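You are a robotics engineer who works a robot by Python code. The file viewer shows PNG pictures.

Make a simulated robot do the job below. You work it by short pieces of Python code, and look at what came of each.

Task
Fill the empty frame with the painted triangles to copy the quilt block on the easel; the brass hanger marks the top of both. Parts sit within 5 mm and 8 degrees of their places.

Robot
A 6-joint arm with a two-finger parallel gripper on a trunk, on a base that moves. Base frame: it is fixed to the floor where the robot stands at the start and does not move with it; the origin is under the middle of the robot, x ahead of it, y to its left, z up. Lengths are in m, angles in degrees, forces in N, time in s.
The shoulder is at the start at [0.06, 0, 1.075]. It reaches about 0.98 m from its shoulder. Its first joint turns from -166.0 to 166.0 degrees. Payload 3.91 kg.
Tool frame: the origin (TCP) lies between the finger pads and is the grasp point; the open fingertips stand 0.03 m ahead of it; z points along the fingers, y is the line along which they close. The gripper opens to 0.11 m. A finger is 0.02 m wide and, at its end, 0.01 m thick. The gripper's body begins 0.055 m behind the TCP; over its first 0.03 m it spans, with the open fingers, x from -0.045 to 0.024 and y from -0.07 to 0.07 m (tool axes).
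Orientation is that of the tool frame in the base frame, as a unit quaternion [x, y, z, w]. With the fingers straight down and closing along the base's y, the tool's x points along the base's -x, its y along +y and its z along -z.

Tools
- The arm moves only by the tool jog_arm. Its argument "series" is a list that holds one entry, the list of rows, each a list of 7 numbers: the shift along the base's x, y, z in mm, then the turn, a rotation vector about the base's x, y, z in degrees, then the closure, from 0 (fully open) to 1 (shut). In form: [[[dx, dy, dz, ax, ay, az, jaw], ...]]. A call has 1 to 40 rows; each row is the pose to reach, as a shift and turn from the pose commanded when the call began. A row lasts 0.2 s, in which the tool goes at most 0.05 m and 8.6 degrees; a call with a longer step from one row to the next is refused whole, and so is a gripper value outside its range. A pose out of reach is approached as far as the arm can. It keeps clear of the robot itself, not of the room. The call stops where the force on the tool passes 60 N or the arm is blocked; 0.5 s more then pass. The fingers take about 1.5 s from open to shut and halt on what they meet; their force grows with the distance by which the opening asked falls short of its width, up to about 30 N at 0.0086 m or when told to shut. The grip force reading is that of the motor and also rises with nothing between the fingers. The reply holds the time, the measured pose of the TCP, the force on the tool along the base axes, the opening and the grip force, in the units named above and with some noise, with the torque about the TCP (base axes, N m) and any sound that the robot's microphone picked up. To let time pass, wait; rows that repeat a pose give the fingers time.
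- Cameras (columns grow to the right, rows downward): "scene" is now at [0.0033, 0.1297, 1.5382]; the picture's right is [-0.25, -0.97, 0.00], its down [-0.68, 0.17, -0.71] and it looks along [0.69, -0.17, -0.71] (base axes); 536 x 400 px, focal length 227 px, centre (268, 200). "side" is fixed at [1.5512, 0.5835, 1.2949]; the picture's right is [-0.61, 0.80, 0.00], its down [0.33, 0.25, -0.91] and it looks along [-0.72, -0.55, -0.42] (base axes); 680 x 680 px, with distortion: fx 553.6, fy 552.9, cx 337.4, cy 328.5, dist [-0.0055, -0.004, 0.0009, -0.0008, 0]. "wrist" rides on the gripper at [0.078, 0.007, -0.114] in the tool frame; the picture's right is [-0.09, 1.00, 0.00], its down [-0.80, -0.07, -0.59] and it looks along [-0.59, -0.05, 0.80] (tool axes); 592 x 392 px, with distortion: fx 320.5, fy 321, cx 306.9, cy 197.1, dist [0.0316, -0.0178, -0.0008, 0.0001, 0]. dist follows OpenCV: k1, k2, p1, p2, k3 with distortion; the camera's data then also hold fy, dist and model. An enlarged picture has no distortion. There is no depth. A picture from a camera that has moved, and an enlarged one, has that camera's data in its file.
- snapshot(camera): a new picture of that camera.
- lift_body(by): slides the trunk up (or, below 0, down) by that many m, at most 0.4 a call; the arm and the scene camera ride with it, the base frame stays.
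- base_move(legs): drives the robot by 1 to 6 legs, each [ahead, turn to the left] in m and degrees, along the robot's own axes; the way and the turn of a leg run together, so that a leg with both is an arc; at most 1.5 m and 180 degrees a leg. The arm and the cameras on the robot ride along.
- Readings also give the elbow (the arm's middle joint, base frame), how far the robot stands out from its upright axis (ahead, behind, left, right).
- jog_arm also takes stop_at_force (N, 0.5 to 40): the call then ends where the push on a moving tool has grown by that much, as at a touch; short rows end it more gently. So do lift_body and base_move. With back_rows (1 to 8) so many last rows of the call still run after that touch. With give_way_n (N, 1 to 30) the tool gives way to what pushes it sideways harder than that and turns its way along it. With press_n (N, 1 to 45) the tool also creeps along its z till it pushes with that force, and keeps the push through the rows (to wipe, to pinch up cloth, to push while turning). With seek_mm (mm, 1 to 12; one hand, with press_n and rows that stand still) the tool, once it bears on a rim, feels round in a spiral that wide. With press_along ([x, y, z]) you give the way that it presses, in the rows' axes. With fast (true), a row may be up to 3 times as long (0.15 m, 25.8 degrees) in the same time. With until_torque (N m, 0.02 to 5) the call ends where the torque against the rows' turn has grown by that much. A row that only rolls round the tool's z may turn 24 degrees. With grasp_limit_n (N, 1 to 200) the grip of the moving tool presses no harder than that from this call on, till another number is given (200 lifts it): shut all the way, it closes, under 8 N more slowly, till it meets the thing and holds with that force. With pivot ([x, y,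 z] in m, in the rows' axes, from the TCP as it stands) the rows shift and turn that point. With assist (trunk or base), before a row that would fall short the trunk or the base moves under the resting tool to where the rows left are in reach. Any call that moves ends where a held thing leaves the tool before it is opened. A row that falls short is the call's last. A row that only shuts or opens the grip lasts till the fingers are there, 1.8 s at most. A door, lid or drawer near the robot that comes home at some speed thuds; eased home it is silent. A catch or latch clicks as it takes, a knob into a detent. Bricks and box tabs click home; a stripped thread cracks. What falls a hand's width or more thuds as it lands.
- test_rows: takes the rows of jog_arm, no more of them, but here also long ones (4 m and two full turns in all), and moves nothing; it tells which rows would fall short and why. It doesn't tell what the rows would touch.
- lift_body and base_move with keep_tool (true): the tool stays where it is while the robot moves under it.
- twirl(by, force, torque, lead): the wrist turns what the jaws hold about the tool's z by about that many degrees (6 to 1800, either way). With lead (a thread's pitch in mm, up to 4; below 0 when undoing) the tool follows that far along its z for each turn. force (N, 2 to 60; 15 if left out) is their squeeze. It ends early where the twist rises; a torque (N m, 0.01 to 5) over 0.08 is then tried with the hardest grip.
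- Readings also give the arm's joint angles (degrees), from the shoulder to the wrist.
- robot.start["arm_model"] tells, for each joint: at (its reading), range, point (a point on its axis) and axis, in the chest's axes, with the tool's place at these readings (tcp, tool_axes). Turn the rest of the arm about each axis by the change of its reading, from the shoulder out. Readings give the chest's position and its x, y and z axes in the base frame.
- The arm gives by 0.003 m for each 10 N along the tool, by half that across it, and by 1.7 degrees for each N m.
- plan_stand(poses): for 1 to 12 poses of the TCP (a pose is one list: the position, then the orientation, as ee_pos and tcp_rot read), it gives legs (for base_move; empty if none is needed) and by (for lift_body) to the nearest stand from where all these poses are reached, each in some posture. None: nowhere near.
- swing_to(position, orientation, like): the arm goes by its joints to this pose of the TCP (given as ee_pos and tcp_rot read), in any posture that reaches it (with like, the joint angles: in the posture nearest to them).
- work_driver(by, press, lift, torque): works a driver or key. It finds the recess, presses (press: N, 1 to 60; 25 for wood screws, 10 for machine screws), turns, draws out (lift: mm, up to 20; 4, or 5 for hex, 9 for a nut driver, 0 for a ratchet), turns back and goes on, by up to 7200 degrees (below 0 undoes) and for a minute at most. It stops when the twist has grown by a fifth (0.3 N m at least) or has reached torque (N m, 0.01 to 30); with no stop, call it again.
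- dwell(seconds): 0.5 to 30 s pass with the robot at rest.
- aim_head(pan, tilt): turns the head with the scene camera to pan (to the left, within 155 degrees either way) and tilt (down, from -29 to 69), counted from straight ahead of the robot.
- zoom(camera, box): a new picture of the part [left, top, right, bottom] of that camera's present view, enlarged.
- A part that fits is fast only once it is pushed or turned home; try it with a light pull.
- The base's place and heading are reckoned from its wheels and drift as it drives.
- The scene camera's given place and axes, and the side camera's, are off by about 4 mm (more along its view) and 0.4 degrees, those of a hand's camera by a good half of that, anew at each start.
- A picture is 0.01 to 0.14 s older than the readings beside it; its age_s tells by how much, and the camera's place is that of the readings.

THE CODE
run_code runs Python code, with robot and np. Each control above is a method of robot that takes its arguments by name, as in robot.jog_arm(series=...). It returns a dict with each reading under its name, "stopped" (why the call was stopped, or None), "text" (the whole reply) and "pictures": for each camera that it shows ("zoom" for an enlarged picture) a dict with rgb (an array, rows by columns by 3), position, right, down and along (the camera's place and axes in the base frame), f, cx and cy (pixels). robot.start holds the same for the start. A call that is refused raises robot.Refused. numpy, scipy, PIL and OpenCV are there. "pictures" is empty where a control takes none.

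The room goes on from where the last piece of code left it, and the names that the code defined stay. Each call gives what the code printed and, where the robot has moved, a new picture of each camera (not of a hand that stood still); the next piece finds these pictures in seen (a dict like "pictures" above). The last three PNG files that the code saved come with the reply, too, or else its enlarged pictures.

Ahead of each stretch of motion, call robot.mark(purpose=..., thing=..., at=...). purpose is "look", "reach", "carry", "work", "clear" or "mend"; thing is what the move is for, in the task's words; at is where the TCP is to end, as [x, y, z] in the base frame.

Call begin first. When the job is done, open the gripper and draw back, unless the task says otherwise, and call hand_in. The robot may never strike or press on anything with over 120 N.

Request:
begin()

```text
The code runs in /workdir/runs/start0.
clock: 0.0
ee_pos: [0.3829, -0.1936, 1.1091]
tcp_rot: [0.0, 1.0, 0.0, 0.0]
force: [0.2, 0.3, 0.1]
ft_torque: [0.01, 0.01, 0.02]
gripper_width: 0.1098
grasp_force: 0.0
joint angles: [30.9, 0.4, 0.0, 120.8, 0.0, 58.7, -30.9]
elbow: [0.095, -0.0232, 1.4748]
trunk travel left (down, up): [-0.5, 0.11]
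robot x, y, heading: [-0.0001, 0.0014, -0.1]
stands out: [0.44, 0.26, 0.263, 0.264]
chest position: [0.0003, 0.001, 1.0749]
chest axes: [[1.0, 0.0, 0.0], [0.0, 1.0, 0.0], [0.0, 0.0, 1.0]]
head pan, tilt: [-14.3, 44.9]
at 0 s; pictures: scene, wrist, side
```

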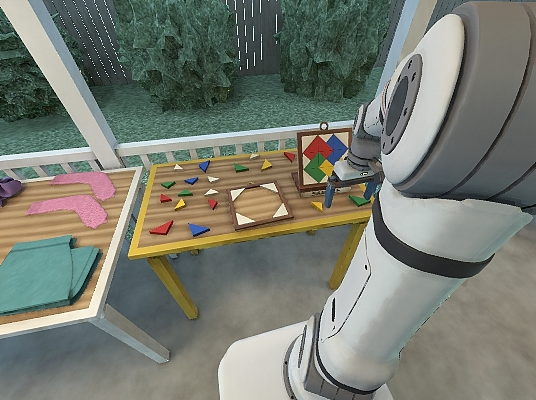

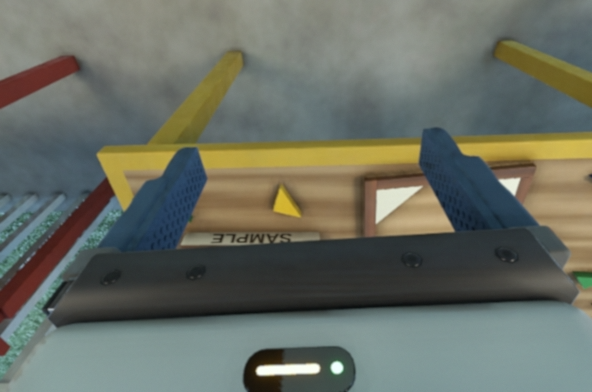

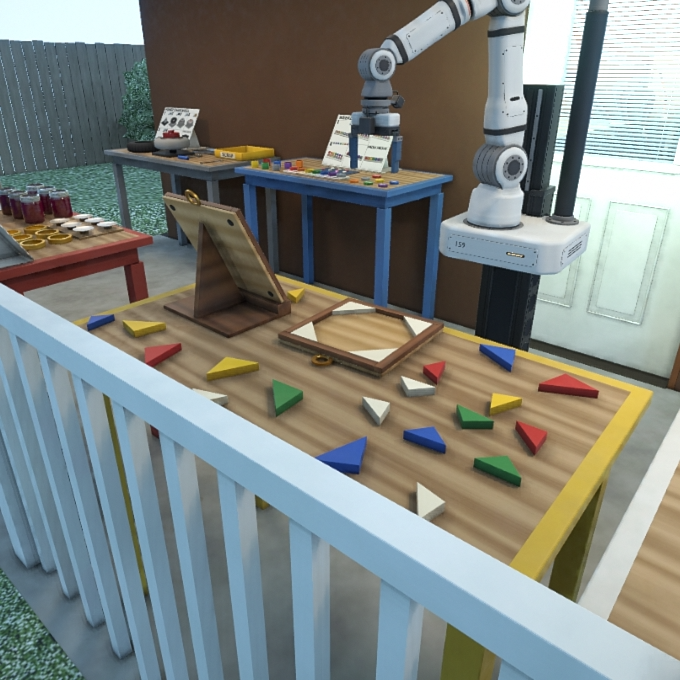

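```python
print(robot.start.keys())
for k,v in robot.start['pictures'].items():
    print(k,{a:b for a,b in v.items() if a!='rgb'})
print(robot.start['arm_model'])
r=robot.zoom(camera='scene',box=[285,115,375,205])
r=robot.zoom(camera='scene',box=[215,160,305,240])
r=robot.zoom(camera='scene',box=[135,145,245,245])
print(r['text'])
print({a:b for a,b in r['pictures']['zoom'].items() if a!='rgb'}, r['pictures']['zoom']['rgb'].shape)
```

```text
dict_keys(['stopped', 'text', 'clock', 'ee_pos', 'tcp_rot', 'force', 'ft_torque', 'gripper_width', 'grasp_force', 'joint angles', 'elbow', 'trunk travel left (down, up)', 'robot x, y, heading', 'stands out', 'chest position', 'chest axes', 'head pan, tilt', 'pictures', 'arm_model'])
scene {'position': array([0.0033, 0.1297, 1.5382]), 'right': array([-0.2463, -0.9692,  0.    ]), 'down': array([-0.6838,  0.1738, -0.7087]), 'along': array([ 0.6868, -0.1746, -0.7055]), 'f': 226.9, 'cx': 268.0, 'cy': 200.0, 'age_s': 0.017}
wrist {'position': array([ 0.3051, -0.1876,  1.2236]), 'right': array([ 8.610e-02,  9.963e-01, -3.000e-04]), 'down': array([ 0.8012, -0.0692,  0.5944]), 'along': array([ 0.5921, -0.0515, -0.8042]), 'f': 320.5, 'cx': 306.9, 'cy': 197.1, 'fy': 321.0, 'dist': array([ 0.0316, -0.0178, -0.0008,  0.0001,  0.    ]), 'model': 'radial', 'age_s': 0.016}
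side {'position': array([1.5512, 0.5835, 1.2949]), 'right': array([-0.6057,  0.7957,  0.    ]), 'down': array([ 0.3319,  0.2526, -0.9089]), 'along': array([-0.7232, -0.5505, -0.4171]), 'f': 553.6, 'cx': 337.4, 'cy': 328.5, 'fy': 552.9, 'dist': array([-0.0055, -0.004 ,  0.0009, -0.0008,  0.    ]), 'model': 'radial', 'age_s': 0.03}
{'at': [30.93, 0.44, 0.0, 120.81, 0.0, 58.75, -30.93], 'range': [[-164.0, 164.0], [-84.0, 118.0], [0.0, 0.0], [2.0, 147.0], [-164.0, 164.0], [-115.0, 115.0], [-172.0, 172.0]], 'point': [[0.06, 0.0, -0.1598], [0.0599, 0.0, 0.0002], [0.0607, -0.0005, 0.1202], [0.095, -0.021, 0.3999], [0.1987, -0.0831, 0.3708], [0.3832, -0.1937, 0.2402], [0.3832, -0.1937, 0.1702]], 'axis': [[0.0, 0.0, -1.0], [0.514, 0.8578, 0.0], [0.0, 0.0, 0.0], [0.514, 0.8578, 0.0], [0.7334, -0.4394, -0.5187], [0.514, 0.8578, 0.0], [0.0001, -0.0001, -1.0]], 'slides': [False, False, False, False, False, False, False], 'tcp': [0.3832, -0.1937, 0.0352], 'tool_axes': [[-1.0, 0.0, -0.0001], [0.0, 1.0, -0.0001], [0.0001, -0.0001, -1.0]]}
4.00 times; it has an f, cx and cy of its own
{'position': array([0.0033, 0.1297, 1.5382]), 'right': array([-0.2463, -0.9692,  0.    ]), 'down': array([-0.6838,  0.1738, -0.7087]), 'along': array([ 0.6868, -0.1746, -0.7055]), 'f': 907.7, 'cx': 580.0, 'cy': 220.0, 'age_s': 0.017} (400, 536, 3)
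at 0 s; pictures: 002_zoom.png, 003_zoom.png, 004_zoom.png
```

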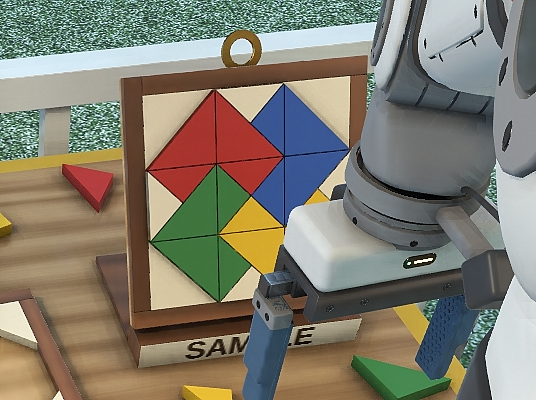

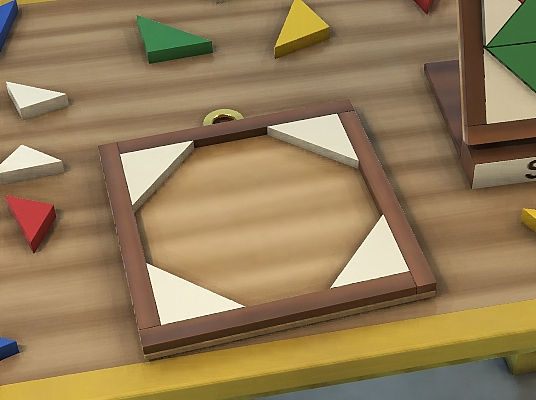

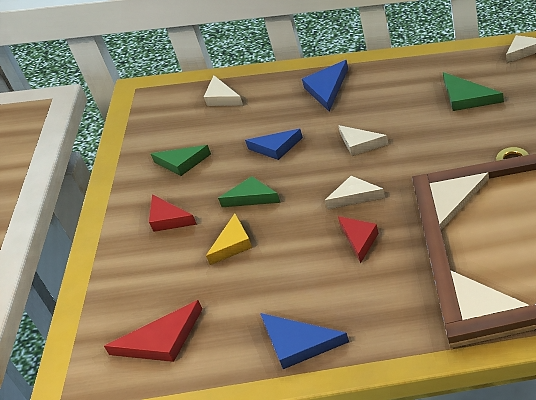

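```python
import cv2, pickle
from PIL import Image
def cam(p): return {a:b for a,b in p.items() if a!='rgb'}
def save(name,img): Image.fromarray(np.ascontiguousarray(img)).save(name)
Z={}
for nm,c,box in [('s_frame','side',[265,270,455,390]),('s_r','side',[380,330,620,540]),('s_l','side',[70,270,330,450])]:
    r=robot.zoom(camera=c,box=box); Z[nm]=r['pictures']['zoom']; print(r['text'],cam(Z[nm]),Z[nm]['rgb'].shape)
```

```text
3.58 times; it has an f, cx and cy of its own {'position': array([1.5512, 0.5835, 1.2949]), 'right': array([-0.6057,  0.7957,  0.    ]), 'down': array([ 0.3319,  0.2526, -0.9089]), 'along': array([-0.7232, -0.5505, -0.4171]), 'f': 1979.6, 'cx': 258.8, 'cy': 334.6, 'age_s': 0.03} (680, 680, 3)
2.82 times; it has an f, cx and cy of its own {'position': array([1.5512, 0.5835, 1.2949]), 'right': array([-0.6057,  0.7957,  0.    ]), 'down': array([ 0.3319,  0.2526, -0.9089]), 'along': array([-0.7232, -0.5505, -0.4171]), 'f': 1561.7, 'cx': -120.3, 'cy': 38.7, 'age_s': 0.03} (680, 680, 3)
2.61 times; it has an f, cx and cy of its own {'position': array([1.5512, 0.5835, 1.2949]), 'right': array([-0.6057,  0.7957,  0.    ]), 'down': array([ 0.3319,  0.2526, -0.9089]), 'along': array([-0.7232, -0.5505, -0.4171]), 'f': 1446.7, 'cx': 699.1, 'cy': 257.7, 'age_s': 0.03} (680, 680, 3)
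at 0 s; pictures: 005_zoom.png, 006_zoom.png, 007_zoom.png
```

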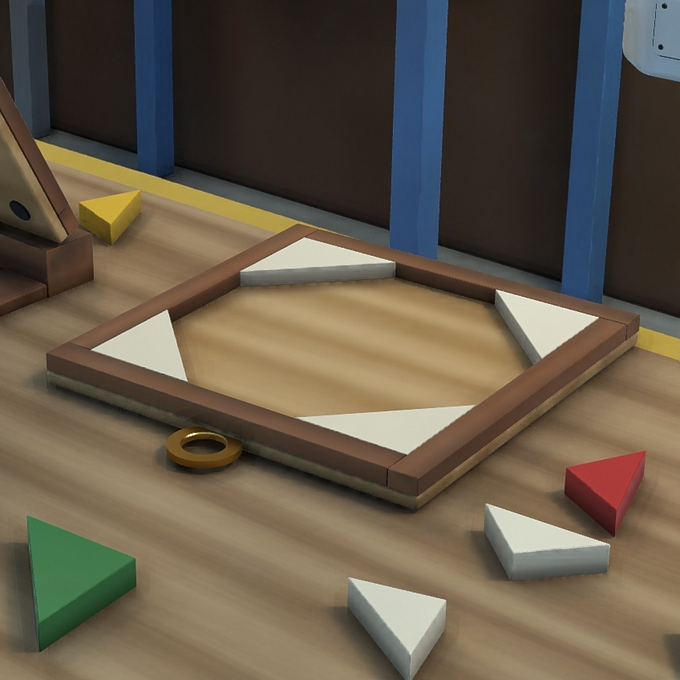

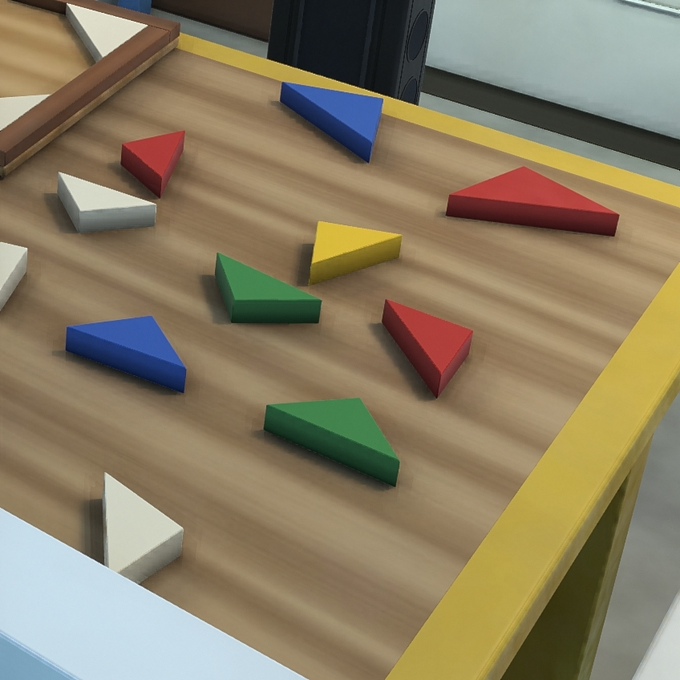

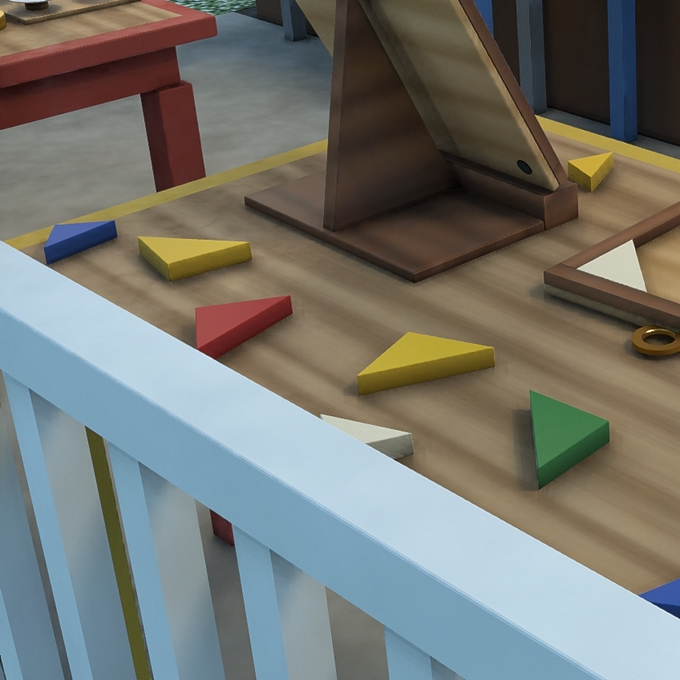

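```python
def K_of(p): return np.array([[p['f'],0,p['cx']],[0,p.get('fy',p['f']),p['cy']],[0,0,1.]])
def R_of(p):
    R=np.array([p['right'],p['down'],p['along']],float)
    U,S,Vt=np.linalg.svd(R); return U@Vt
def ray(p,uv):
    uv=np.atleast_2d(np.array(uv,float))
    if p.get('dist') is not None:
        n=cv2.undistortPoints(uv.reshape(-1,1,2),K_of(p),np.array(p['dist'],float)).reshape(-1,2)
    else: n=(uv-[p['cx'],p['cy']])/[p['f'],p.get('fy',p['f'])]
    d=np.c_[n,np.ones(len(n))]@R_of(p)
    return d/np.linalg.norm(d,axis=1,keepdims=True)
def onz(p,uv,z):
    d=ray(p,uv); o=np.array(p['position']); t=(z-o[2])/d[:,2]
    return o+d*t[:,None]
def proj(p,X):
    X=np.atleast_2d(np.array(X,float)); c=(X-p['position'])@R_of(p).T
    x=c[:,0]/c[:,2]; y=c[:,1]/c[:,2]
    if p.get('dist') is not None:
        k1,k2,p1,p2,k3=p['dist']; r2=x*x+y*y; s=1+k1*r2+k2*r2*r2+k3*r2**3
        x,y=x*s+2*p1*x*y+p2*(r2+2*x*x), y*s+p1*(r2+2*y*y)+2*p2*x*y
    return np.c_[x*p['f']+p['cx'],y*p.get('fy',p['f'])+p['cy']]
def tri(obs):
    A=np.zeros((3,3));b=np.zeros(3);L=[]
    for p,uv in obs:
        d=ray(p,uv)[0];M=np.eye(3)-np.outer(d,d);A+=M;b+=M@p['position'];L.append((M,p['position']))
    X=np.linalg.solve(A,b); return X,[round(float(np.linalg.norm(M@(X-o)))*1000,1) for M,o in L]
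np.set_printoptions(precision=4,suppress=True,linewidth=160)
Z['c_frame']=robot.zoom(camera='scene',box=[215,160,305,240])['pictures']['zoom']
Z['c_l']=robot.zoom(camera='scene',box=[135,145,245,245])['pictures']['zoom']
print(cam(Z['c_frame']))
pairs={'TL_out':((98,144),(416,485)),'TR_out':((350,98),(47,351)),'BR_out':((437,285),(302,224)),'BL_out':((142,348),(640,316)),
'TL_in':((120,153),(406,455)),'TR_in':((338,113),(92,348)),'BR_in':((409,271),(306,238)),'BL_in':((161,324),(599,318))}
for k,(a,b) in pairs.items(): print(k,tri([(Z['c_frame'],a),(Z['s_frame'],b)]))
pairs={'r1':((105,347),(619,214)),'r2':((199,300),(448,195)),'r3':((172,349),(524,166)),'b1':((260,313),(383,98)),'b2':((348,333),(282,82)),'g':((151,155),(399,460)),'g2':((208,144),(266,405))}
for k,(a,b) in pairs.items(): print(k,tri([(Z['c_l'],a),(Z['s_r'],b)]))
```

```text
{'position': array([0.0033, 0.1297, 1.5382]), 'right': array([-0.2463, -0.9692,  0.    ]), 'down': array([-0.6838,  0.1738, -0.7087]), 'along': array([ 0.6868, -0.1746, -0.7055]), 'f': 1134.7, 'cx': 308.0, 'cy': 200.0, 'age_s': 0.017}
TL_out (array([0.823 , 0.1261, 0.8205]), [0.5, 0.5])
TR_out (array([ 0.824 , -0.1205,  0.8245]), [1.3, 1.3])
BR_out (array([ 0.5757, -0.1253,  0.8222]), [1.6, 1.6])
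BL_out (array([0.5732, 0.1202, 0.8208]), [0.4, 0.4])
TL_in (array([0.8032, 0.1074, 0.8226]), [0.2, 0.2])
TR_in (array([ 0.8055, -0.1033,  0.8243]), [1.2, 1.2])
BR_in (array([ 0.5956, -0.1073,  0.8229]), [1.4, 1.4])
BL_in (array([0.5922, 0.1026, 0.8219]), [0.4, 0.4])
r1 (array([0.6508, 0.4497, 0.8147]), [0.9, 0.9])
r2 (array([0.6909, 0.3618, 0.815 ]), [1.0, 1.0])
r3 (array([0.6301, 0.3863, 0.8165]), [0.8, 0.8])
b1 (array([0.6359, 0.296 , 0.8386]), [0.1, 0.1])
b2 (array([0.6083, 0.2163, 0.8156]), [0.3, 0.3])
g (array([0.9453, 0.4274, 0.8148]), [1.8, 1.8])
g2 (array([0.9475, 0.3611, 0.8165]), [1.1, 1.1])
at 0 s; pictures: 008_zoom.png, 009_zoom.png
```

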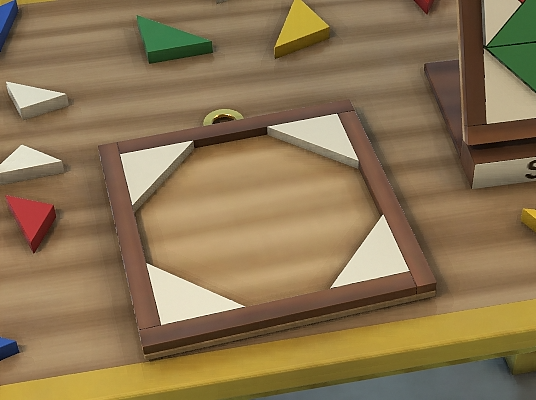

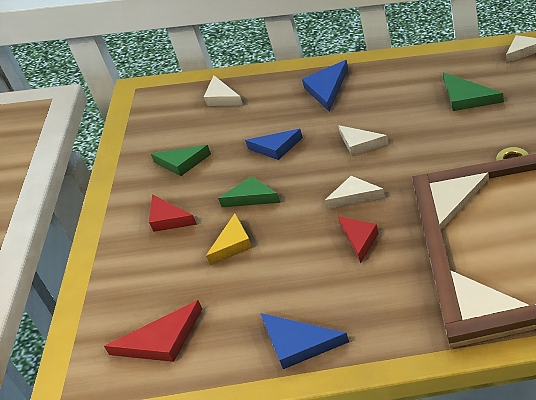

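```python
def tiles(camera,x0,y0,x1,y1,w,h,ov=8):
    out=[]
    nx=int(np.ceil((x1-x0-ov)/(w-ov))); ny=int(np.ceil((y1-y0-ov)/(h-ov)))
    for j in range(ny):
        for i in range(nx):
            l=x0+i*(w-ov); t=y0+j*(h-ov)
            out.append(robot.zoom(camera=camera,box=[l,t,l+w,t+h])['pictures']['zoom'])
    return out
def ortho(ps,z,xr,yr,res):
    # image: up = +x, left = +y
    xs=np.arange(xr[1],xr[0],-res); ys=np.arange(yr[1],yr[0],-res)
    X,Y=np.meshgrid(xs,ys,indexing='ij'); P=np.c_[X.ravel(),Y.ravel(),np.full(X.size,z)]
    out=np.zeros(X.shape+(3,),np.uint8); best=np.zeros(X.shape)
    for p in ps:
        uv=proj(p,P).reshape(X.shape+(2,)).astype(np.float32); H,W=p['rgb'].shape[:2]
        m=np.minimum(np.minimum(uv[...,0],W-1-uv[...,0]),np.minimum(uv[...,1],H-1-uv[...,1]))
        m[((P-p['position'])@p['along']).reshape(X.shape)<0.01]=-1
        im=cv2.remap(p['rgb'],uv[...,0],uv[...,1],cv2.INTER_CUBIC)
        s=m>best; out[s]=im[s]; best[s]=m[s]
    return out
def grid(img,xr,yr,res,step=0.1):
    img=img.copy()
    for x in np.arange(np.ceil(xr[0]/step)*step,xr[1],step):
        v=int(round((xr[1]-x)/res)); cv2.line(img,(0,v),(14,v),(255,255,255),1); cv2.putText(img,'%.2f'%x,(16,v+4),0,0.4,(255,255,255),1)
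    for y in np.arange(np.ceil(yr[0]/step)*step,yr[1],step):
        u=int(round((yr[1]-y)/res)); cv2.line(img,(u,0),(u,14),(255,255,255),1); cv2.putText(img,'%.2f'%y,(u-14,26),0,0.4,(255,255,255),1)
    return img
TS=tiles('scene',125,135,400,265,89,66)
TD=tiles('side',60,265,660,560,113,113)
print(len(TS),len(TD))
xr=(0.5,1.2);yr=(-0.6,0.6)
save('o_scene.png',grid(ortho(TS,0.8155,xr,yr,0.0008),xr,yr,0.0008))
save('o_side.png',grid(ortho(TD,0.8155,xr,yr,0.0008),xr,yr,0.0008))
```

```text
Traceback (most recent call last):
  File "code4", line 30, in <module>
    TD=tiles('side',60,265,660,560,113,113)
  File "code4", line 8, in tiles
    out.append(robot.zoom(camera=camera,box=[l,t,l+w,t+h])['pictures']['zoom'])
               ~~~~~~~~~~^^^^^^^^^^^^^^^^^^^^^^^^^^^^^^^^^
Refused: 698 is not a number from 0 to 680
at 0 s; pictures: 024_zoom.png, 025_zoom.png, 026_zoom.png
```

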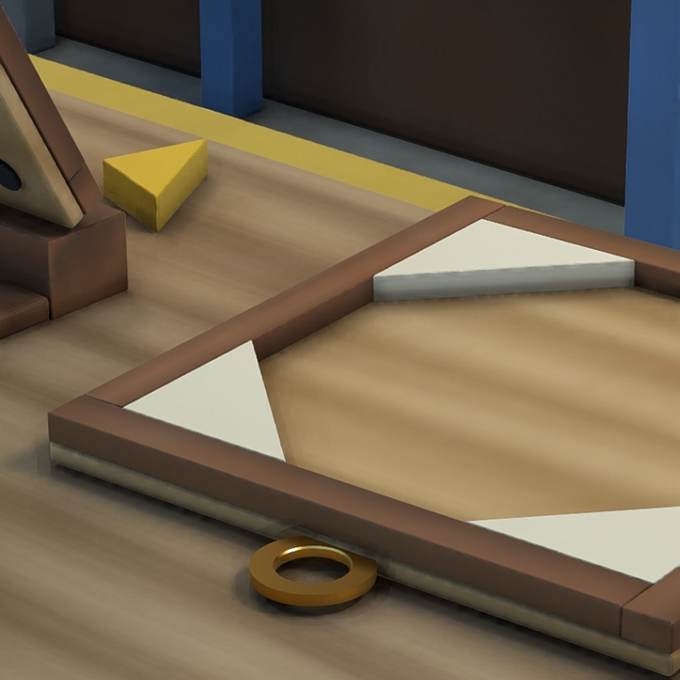

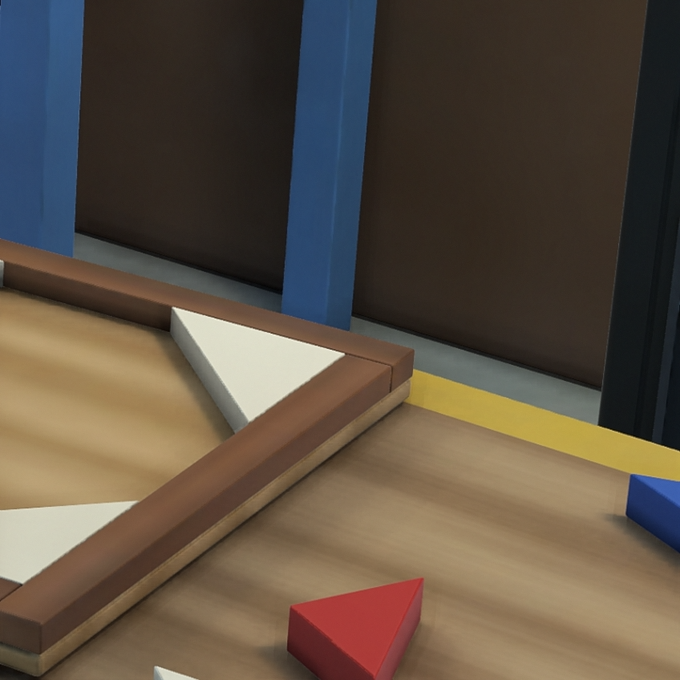

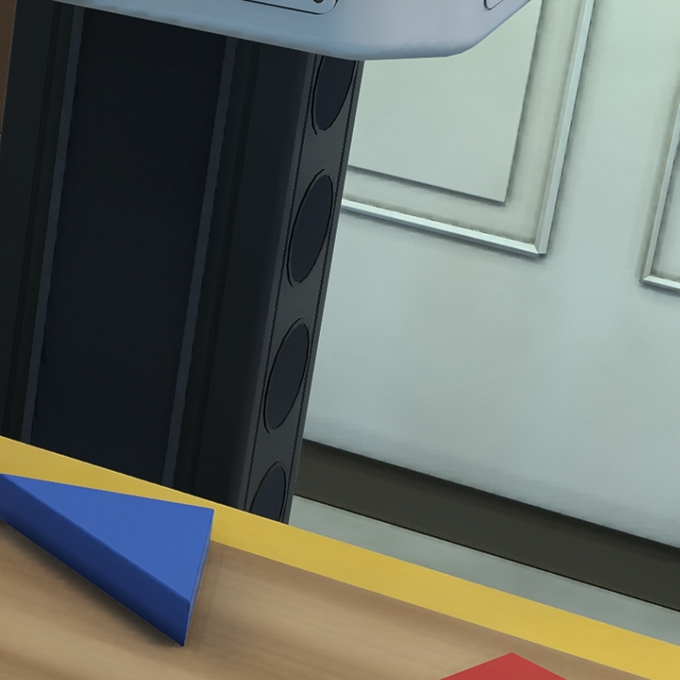

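```python
TD=tiles('side',35,265,670,560,113,113)
print(len(TS),len(TD))
xr=(0.5,1.2);yr=(-0.6,0.6)
save('o_scene.png',grid(ortho(TS,0.8155,xr,yr,0.0008),xr,yr,0.0008))
save('o_side.png',grid(ortho(TD,0.8155,xr,yr,0.0008),xr,yr,0.0008))
```

```text
12 18
at 0 s; pictures: o_scene.png, o_side.png
```

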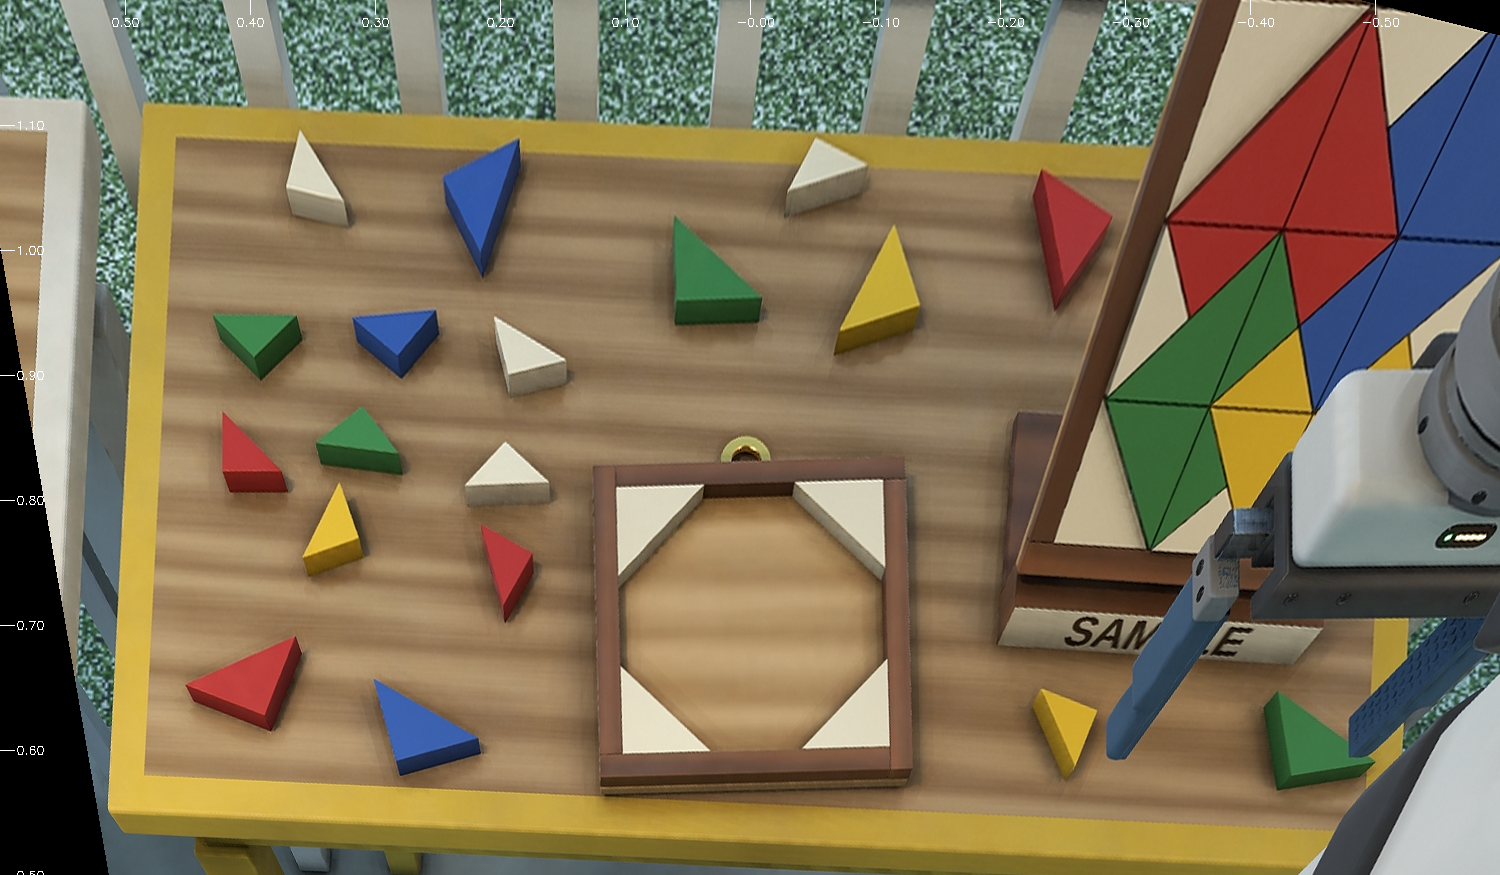

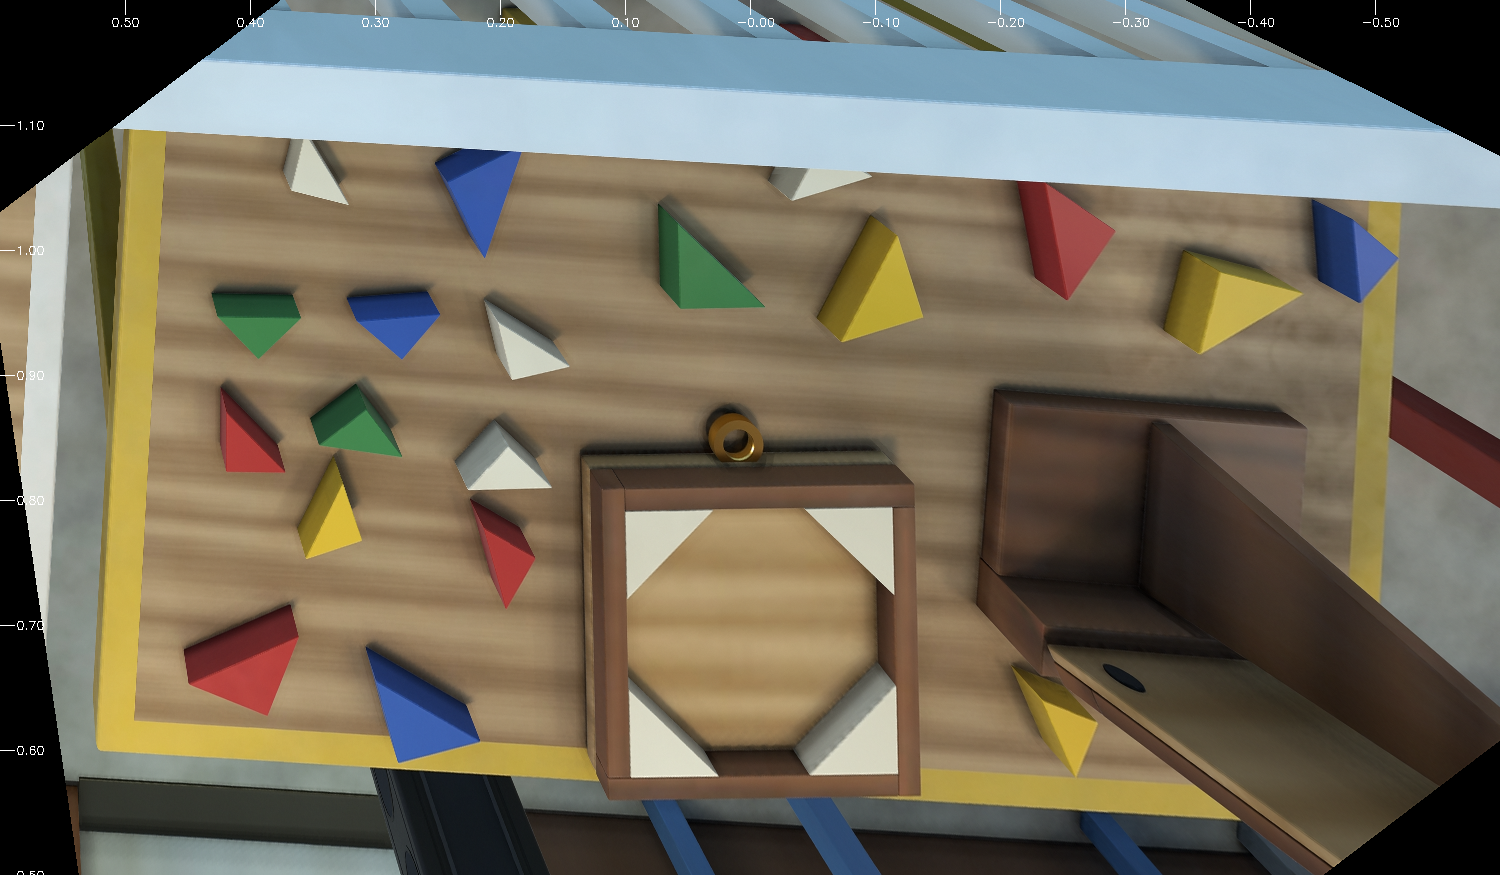

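```python
Z['s_easel']=robot.zoom(camera='side',box=[150,180,310,340])['pictures']['zoom']
Z['s_robot']=robot.zoom(camera='side',box=[330,0,680,350])['pictures']['zoom']
Z['s_hand']=robot.zoom(camera='side',box=[320,70,433,183])['pictures']['zoom']
```

```text
at 0 s; pictures: 045_zoom.png, 046_zoom.png, 047_zoom.png
```

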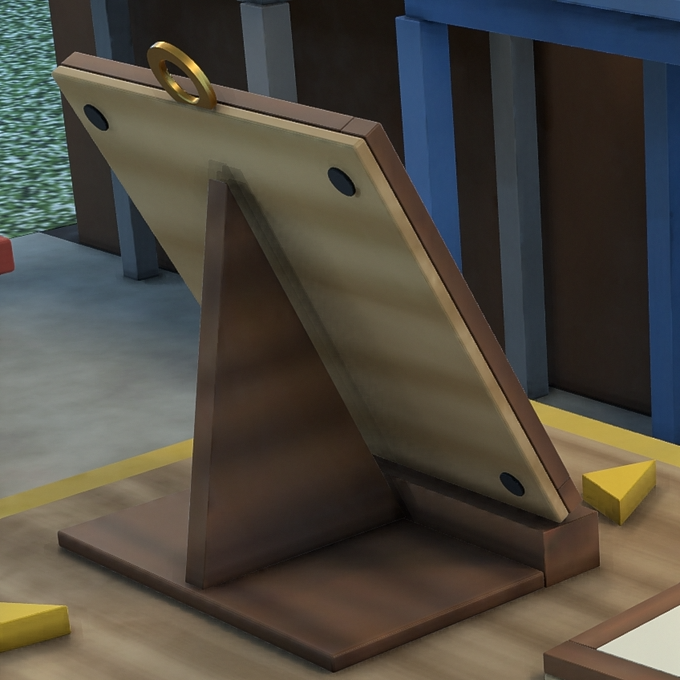

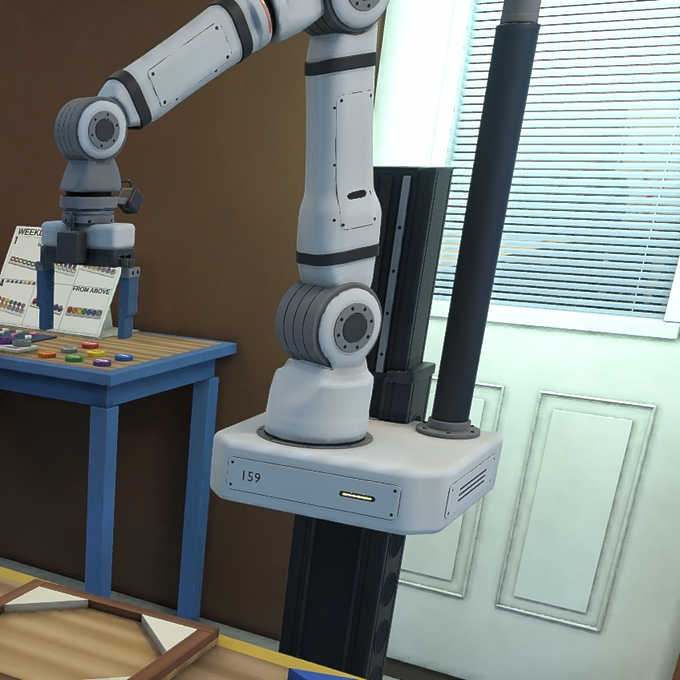

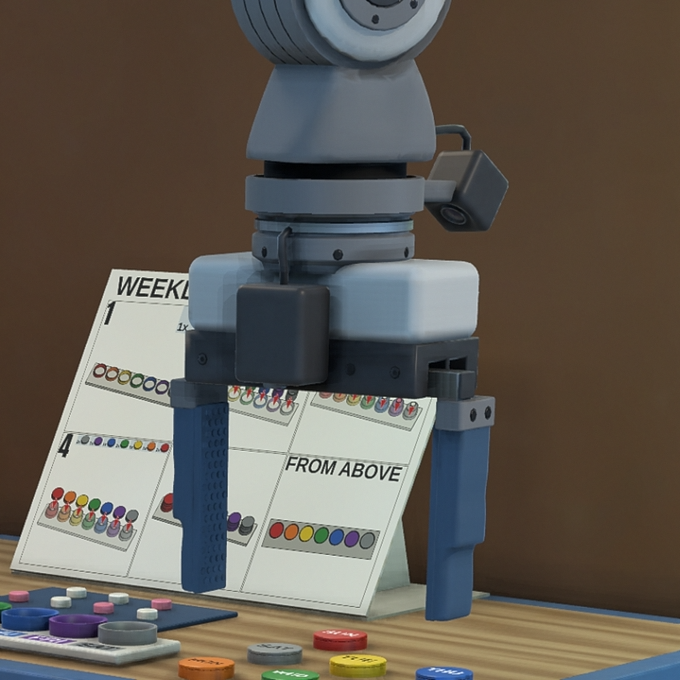

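```python
Z['w_l']=robot.zoom(camera='wrist',box=[100,135,250,235])['pictures']['zoom']
Z['w_r']=robot.zoom(camera='wrist',box=[390,115,540,215])['pictures']['zoom']
Z['c_easel']=robot.zoom(camera='scene',box=[280,118,390,215])['pictures']['zoom']
print(cam(Z['w_l']),cam(Z['c_easel']))
```

```text
{'position': array([ 0.3051, -0.1876,  1.2236]), 'right': array([ 0.0861,  0.9963, -0.0003]), 'down': array([ 0.8012, -0.0692,  0.5944]), 'along': array([ 0.5921, -0.0515, -0.8042]), 'f': 1262.3, 'cx': 811.2, 'cy': 243.4, 'age_s': 0.016} {'position': array([0.0033, 0.1297, 1.5382]), 'right': array([-0.2463, -0.9692,  0.    ]), 'down': array([-0.6838,  0.1738, -0.7087]), 'along': array([ 0.6868, -0.1746, -0.7055]), 'f': 935.8, 'cx': -8.3, 'cy': 338.1, 'age_s': 0.017}
at 0 s; pictures: 048_zoom.png, 049_zoom.png, 050_zoom.png
```

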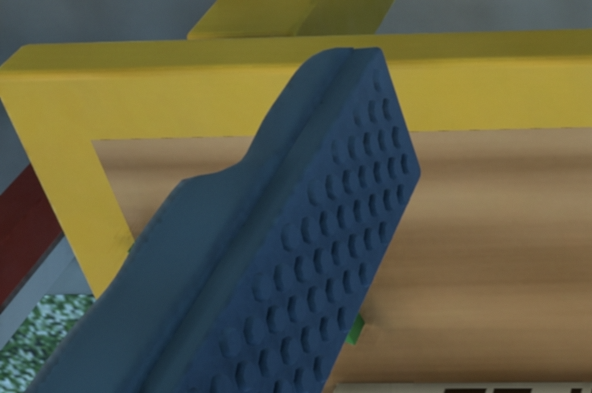

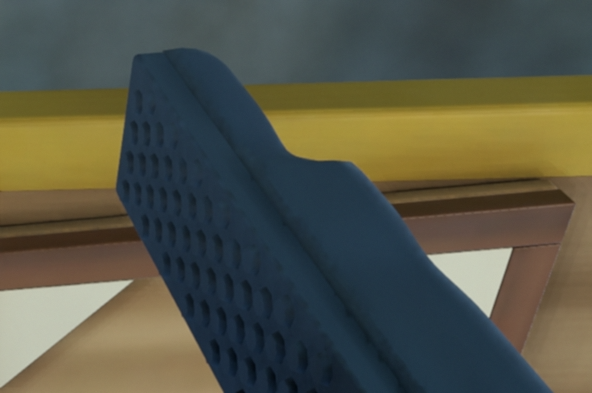

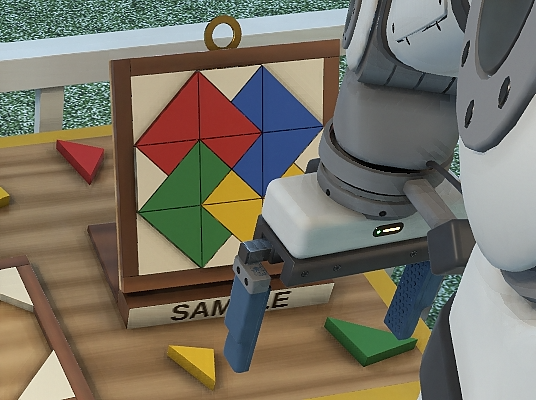

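```python
E={}
for k,(a,b) in {'TLfront':((111,61),(381,123)),'hanger':((223,15),(163,42)),'baseBL':((88,226),(334,657)),'footFL_top':((129,309),(598,511)),'footFL_bot':((129,328),(599,568))}.items():
    E[k]=tri([(Z['c_easel'],a),(Z['s_easel'],b)]); print(k,E[k])
print('TR',onz(Z['s_easel'],(76,53),E['TLfront'][0][2]), 'baseBR',onz(Z['s_easel'],(58,532),E['baseBL'][0][2]))
# trunk platform
p=Z['s_robot']
for z in (0.915,):
    print(onz(p,[(215,437),(430,487),(503,440),(315,437),(447,430)],z))
# bottom of platform, column: intersect with vertical planes
def onplane(p,uv,n,d):
    r=ray(p,uv);o=p['position'];t=(d-o@n)/(r@n);return o+r*t[:,None]
print(onplane(p,[(213,490),(420,535),(320,515)],np.array([1.,0,0]),0.16))
print(onplane(p,[(296,517),(372,535),(283,650),(358,675)],np.array([0.,1,0]),-0.06)[[0,2]],onplane(p,[(296,517),(372,535),(283,650),(358,675)],np.array([0.,1,0]),0.06)[[1,3]])
# railing
print('rail',onplane(Z['s_l'],[(0,240),(680,635)],np.array([1.,0.05,0]),1.2))
# finger pad corners in tool frame
pw=Z['w_l'];T=np.array(robot.start['ee_pos'])
print(onz(Z['w_l'],[(379,49),(420,175)],T[2]-0.03)-T, onz(Z['w_r'],[(135,56),(117,190)],T[2]-0.03)-T)
q=[0,1,0,0]
P=[[1.06,0.35,0.84]+q,[0.99,-0.49,0.84]+q,[0.61,0,0.845]+q,[0.79,0,0.845]+q,[0.62,-0.255,0.84]+q]
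print(robot.plan_stand(poses=P)['text'])
print(robot.plan_stand(poses=P[:1]+P[2:4])['text'])
print(robot.plan_stand(poses=P[1:4])['text'])
```

```text
TLfront (array([ 0.8246, -0.2047,  1.0629]), [0.8, 0.8])
hanger (array([ 0.842 , -0.3311,  1.0881]), [1.7, 1.7])
baseBL (array([ 0.8718, -0.2145,  0.8121]), [1.1, 1.1])
footFL_top (array([ 0.6943, -0.2011,  0.8346]), [0.8, 0.8])
footFL_bot (array([ 0.6946, -0.2035,  0.8025]), [2.7, 2.7])
TR [[ 0.8073 -0.4458  1.0629]] baseBR [[ 0.854  -0.4509  0.8121]]
[[ 0.1557 -0.1118  0.915 ]
 [ 0.2218  0.2193  0.915 ]
 [-0.0799  0.2269  0.915 ]
 [ 0.0674  0.0042  0.915 ]
 [-0.0925  0.1438  0.915 ]]
[[ 0.16   -0.106   0.8373]
 [ 0.16    0.1999  0.8312]
 [ 0.16    0.0609  0.8315]]
[[-0.0558 -0.06    0.7483]
 [-0.0664 -0.06    0.5033]] [[-0.0796  0.06    0.7358]
 [-0.115   0.06    0.4717]]
rail [[ 1.2079 -0.1576  0.9742]
 [ 1.1852  0.2953  0.9141]]
[[-0.0069 -0.0556 -0.03  ]
 [ 0.0124 -0.0556 -0.03  ]] [[-0.0071  0.0562 -0.03  ]
 [ 0.012   0.0563 -0.03  ]]
legs: [[0.0, -15.9], [0.546, 0.0], [0.0, 30.9]]
by: -0.3
legs: [[0.0, 15.9], [0.546, 0.0], [0.0, -15.9]]
by: -0.3
legs: [[0.0, -15.9], [0.546, 0.0], [0.0, 15.9]]
by: -0.3
at 0 s; pictures: scene, wrist, side
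```

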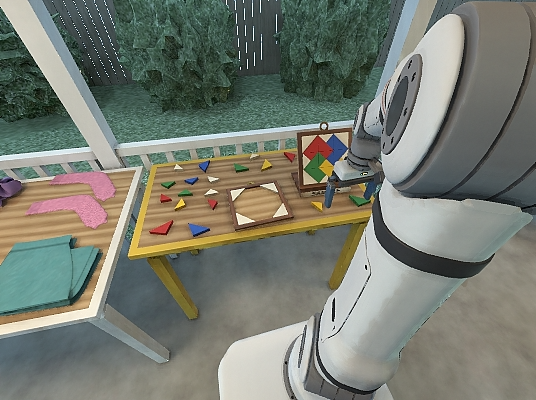

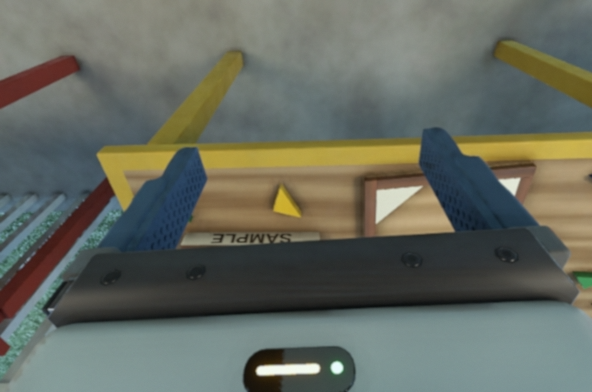

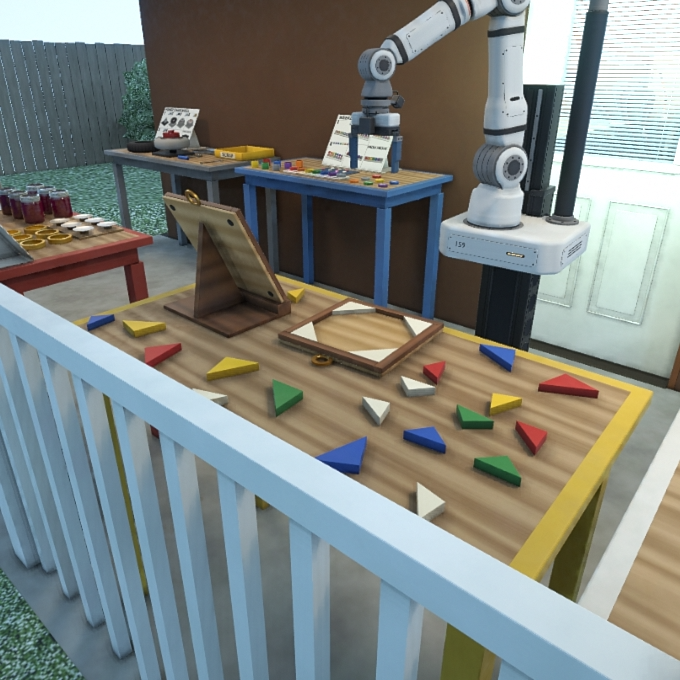

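```python
T0=np.array(robot.start['ee_pos'])
def test(pos,yaw,via=(0.45,0,0.80)):
    rows=[list((np.array(via)-T0)*1000)+[0,0,yaw,0.3],list((np.array(pos)-T0)*1000)+[0,0,yaw,0.3]]
    return robot.test_rows(series=[rows])
r=test((0.26,0,0.74),90);print(r.keys());print(r['text'])
for rad in (0.17,0.19,0.21,0.24):
    for yaw in (0,45,90,-90,135):
        print(rad,yaw,test((0.06+rad,0,0.74),yaw)['text'][:230].replace('\n',' | '))
for rad in (0.73,0.745,0.76):
    print(rad,test((0.06+rad,0,0.73),0)['text'][:230].replace('\n',' | '))
```

```text
dict_keys(['stopped', 'text', 'would fall short', 'pictures'])
would fall short: row 2 (row 2: joint 3 at its end (1 is at the shoulder); short by 0.079 m and 0.0 degrees; the last pose is in reach with the trunk moved by 0.1 m; with assist the robot looks for a place from which the rows are in reach)
0.17 0 would fall short: row 2 (row 2: joint 3 at its end (1 is at the shoulder); short by 0.11 m and 0.0 degrees; no clear posture reaches the last pose from here; it does with the base -0.1 m ahead and 0.0 to the left; it does with the
0.17 45 would fall short: row 2 (row 2: joint 3 at its end (1 is at the shoulder); short by 0.11 m and 0.0 degrees; no clear posture reaches the last pose from here; it does with the base -0.1 m ahead and 0.0 to the left; it does with the
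0.17 90 would fall short: row 2 (row 2: joint 3 at its end (1 is at the shoulder); short by 0.111 m and 0.0 degrees; no clear posture reaches the last pose from here; it does with the base -0.1 m ahead and 0.0 to the left; it does with th
0.17 -90 would fall short: row 2 (row 2: joint 3 at its end (1 is at the shoulder); short by 0.111 m and 0.0 degrees; no clear posture reaches the last pose from here; it does with the base -0.1 m ahead and 0.0 to the left; it does with th
0.17 135 would fall short: row 2 (row 2: joint 3 at its end (1 is at the shoulder); short by 0.109 m and 0.0 degrees; no clear posture reaches the last pose from here; it does with the base -0.1 m ahead and 0.0 to the left; it does with th
0.19 0 would fall short: row 2 (row 2: joint 3 at its end (1 is at the shoulder); short by 0.088 m and 0.0 degrees; the last pose is in reach with the trunk moved by 0.1 m; with assist the robot looks for a place from which the rows are 
0.19 45 would fall short: row 2 (row 2: joint 3 at its end (1 is at the shoulder); short by 0.088 m and 0.0 degrees; the last pose is in reach with the trunk moved by 0.1 m; with assist the robot looks for a place from which the rows are 
0.19 90 would fall short: row 2 (row 2: joint 3 at its end (1 is at the shoulder); short by 0.09 m and 0.0 degrees; the last pose is in reach with the trunk moved by 0.1 m; with assist the robot looks for a place from which the rows are i
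0.19 -90 would fall short: row 2 (row 2: joint 3 at its end (1 is at the shoulder); short by 0.09 m and 0.0 degrees; the last pose is in reach with the trunk moved by 0.1 m; with assist the robot looks for a place from which the rows are i
0.19 135 would fall short: row 2 (row 2: joint 3 at its end (1 is at the shoulder); short by 0.087 m and 0.0 degrees; the last pose is in reach with the trunk moved by 0.1 m; with assist the robot looks for a place from which the rows are 
0.21 0 would fall short: row 2 (row 2: joint 3 at its end (1 is at the shoulder); short by 0.066 m and 0.0 degrees; the last pose is in reach with the trunk moved by 0.1 m; with assist the robot looks for a place from which the rows are 
0.21 45 would fall short: row 2 (row 2: joint 3 at its end (1 is at the shoulder); short by 0.066 m and 0.0 degrees; the last pose is in reach with the trunk moved by 0.1 m; with assist the robot looks for a place from which the rows are 
0.21 90 would fall short: row 2 (row 2: joint 3 at its end (1 is at the shoulder); short by 0.068 m and 0.0 degrees; the last pose is in reach with the trunk moved by 0.1 m; with assist the robot looks for a place from which the rows are 
0.21 -90 would fall short: row 2 (row 2: joint 3 at its end (1 is at the shoulder); short by 0.068 m and 0.0 degrees; the last pose is in reach with the trunk moved by 0.1 m; with assist the robot looks for a place from which the rows are 
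0.21 135 would fall short: row 2 (row 2: joint 3 at its end (1 is at the shoulder); short by 0.066 m and 0.0 degrees; the last pose is in reach with the trunk moved by 0.1 m; with assist the robot looks for a place from which the rows are 
0.24 0 would fall short: row 2 (row 2: joint 3 at its end (1 is at the shoulder); short by 0.031 m and 0.0 degrees; the last pose is in reach with the trunk moved by 0.05 m; with assist the robot looks for a place from which the rows are
0.24 45 would fall short: row 2 (row 2: joint 3 at its end (1 is at the shoulder); short by 0.031 m and 0.0 degrees; the last pose is in reach with the trunk moved by 0.05 m; with assist the robot looks for a place from which the rows are
0.24 90 would fall short: row 2 (row 2: joint 3 at its end (1 is at the shoulder); short by 0.031 m and 0.0 degrees; the last pose is in reach with the trunk moved by 0.05 m; with assist the robot looks for a place from which the rows are
0.24 -90 would fall short: row 2 (row 2: joint 3 at its end (1 is at the shoulder); short by 0.031 m and 0.0 degrees; the last pose is in reach with the trunk moved by 0.05 m; with assist the robot looks for a place from which the rows are
0.24 135 would fall short: row 2 (row 2: joint 3 at its end (1 is at the shoulder); short by 0.032 m and 0.0 degrees; the last pose is in reach with the trunk moved by 0.05 m; with assist the robot looks for a place from which the rows are
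0.73 every row is in reach
0.745 every row is in reach
0.76 every row is in reach
at 0 s; pictures: scene, wrist, side
```

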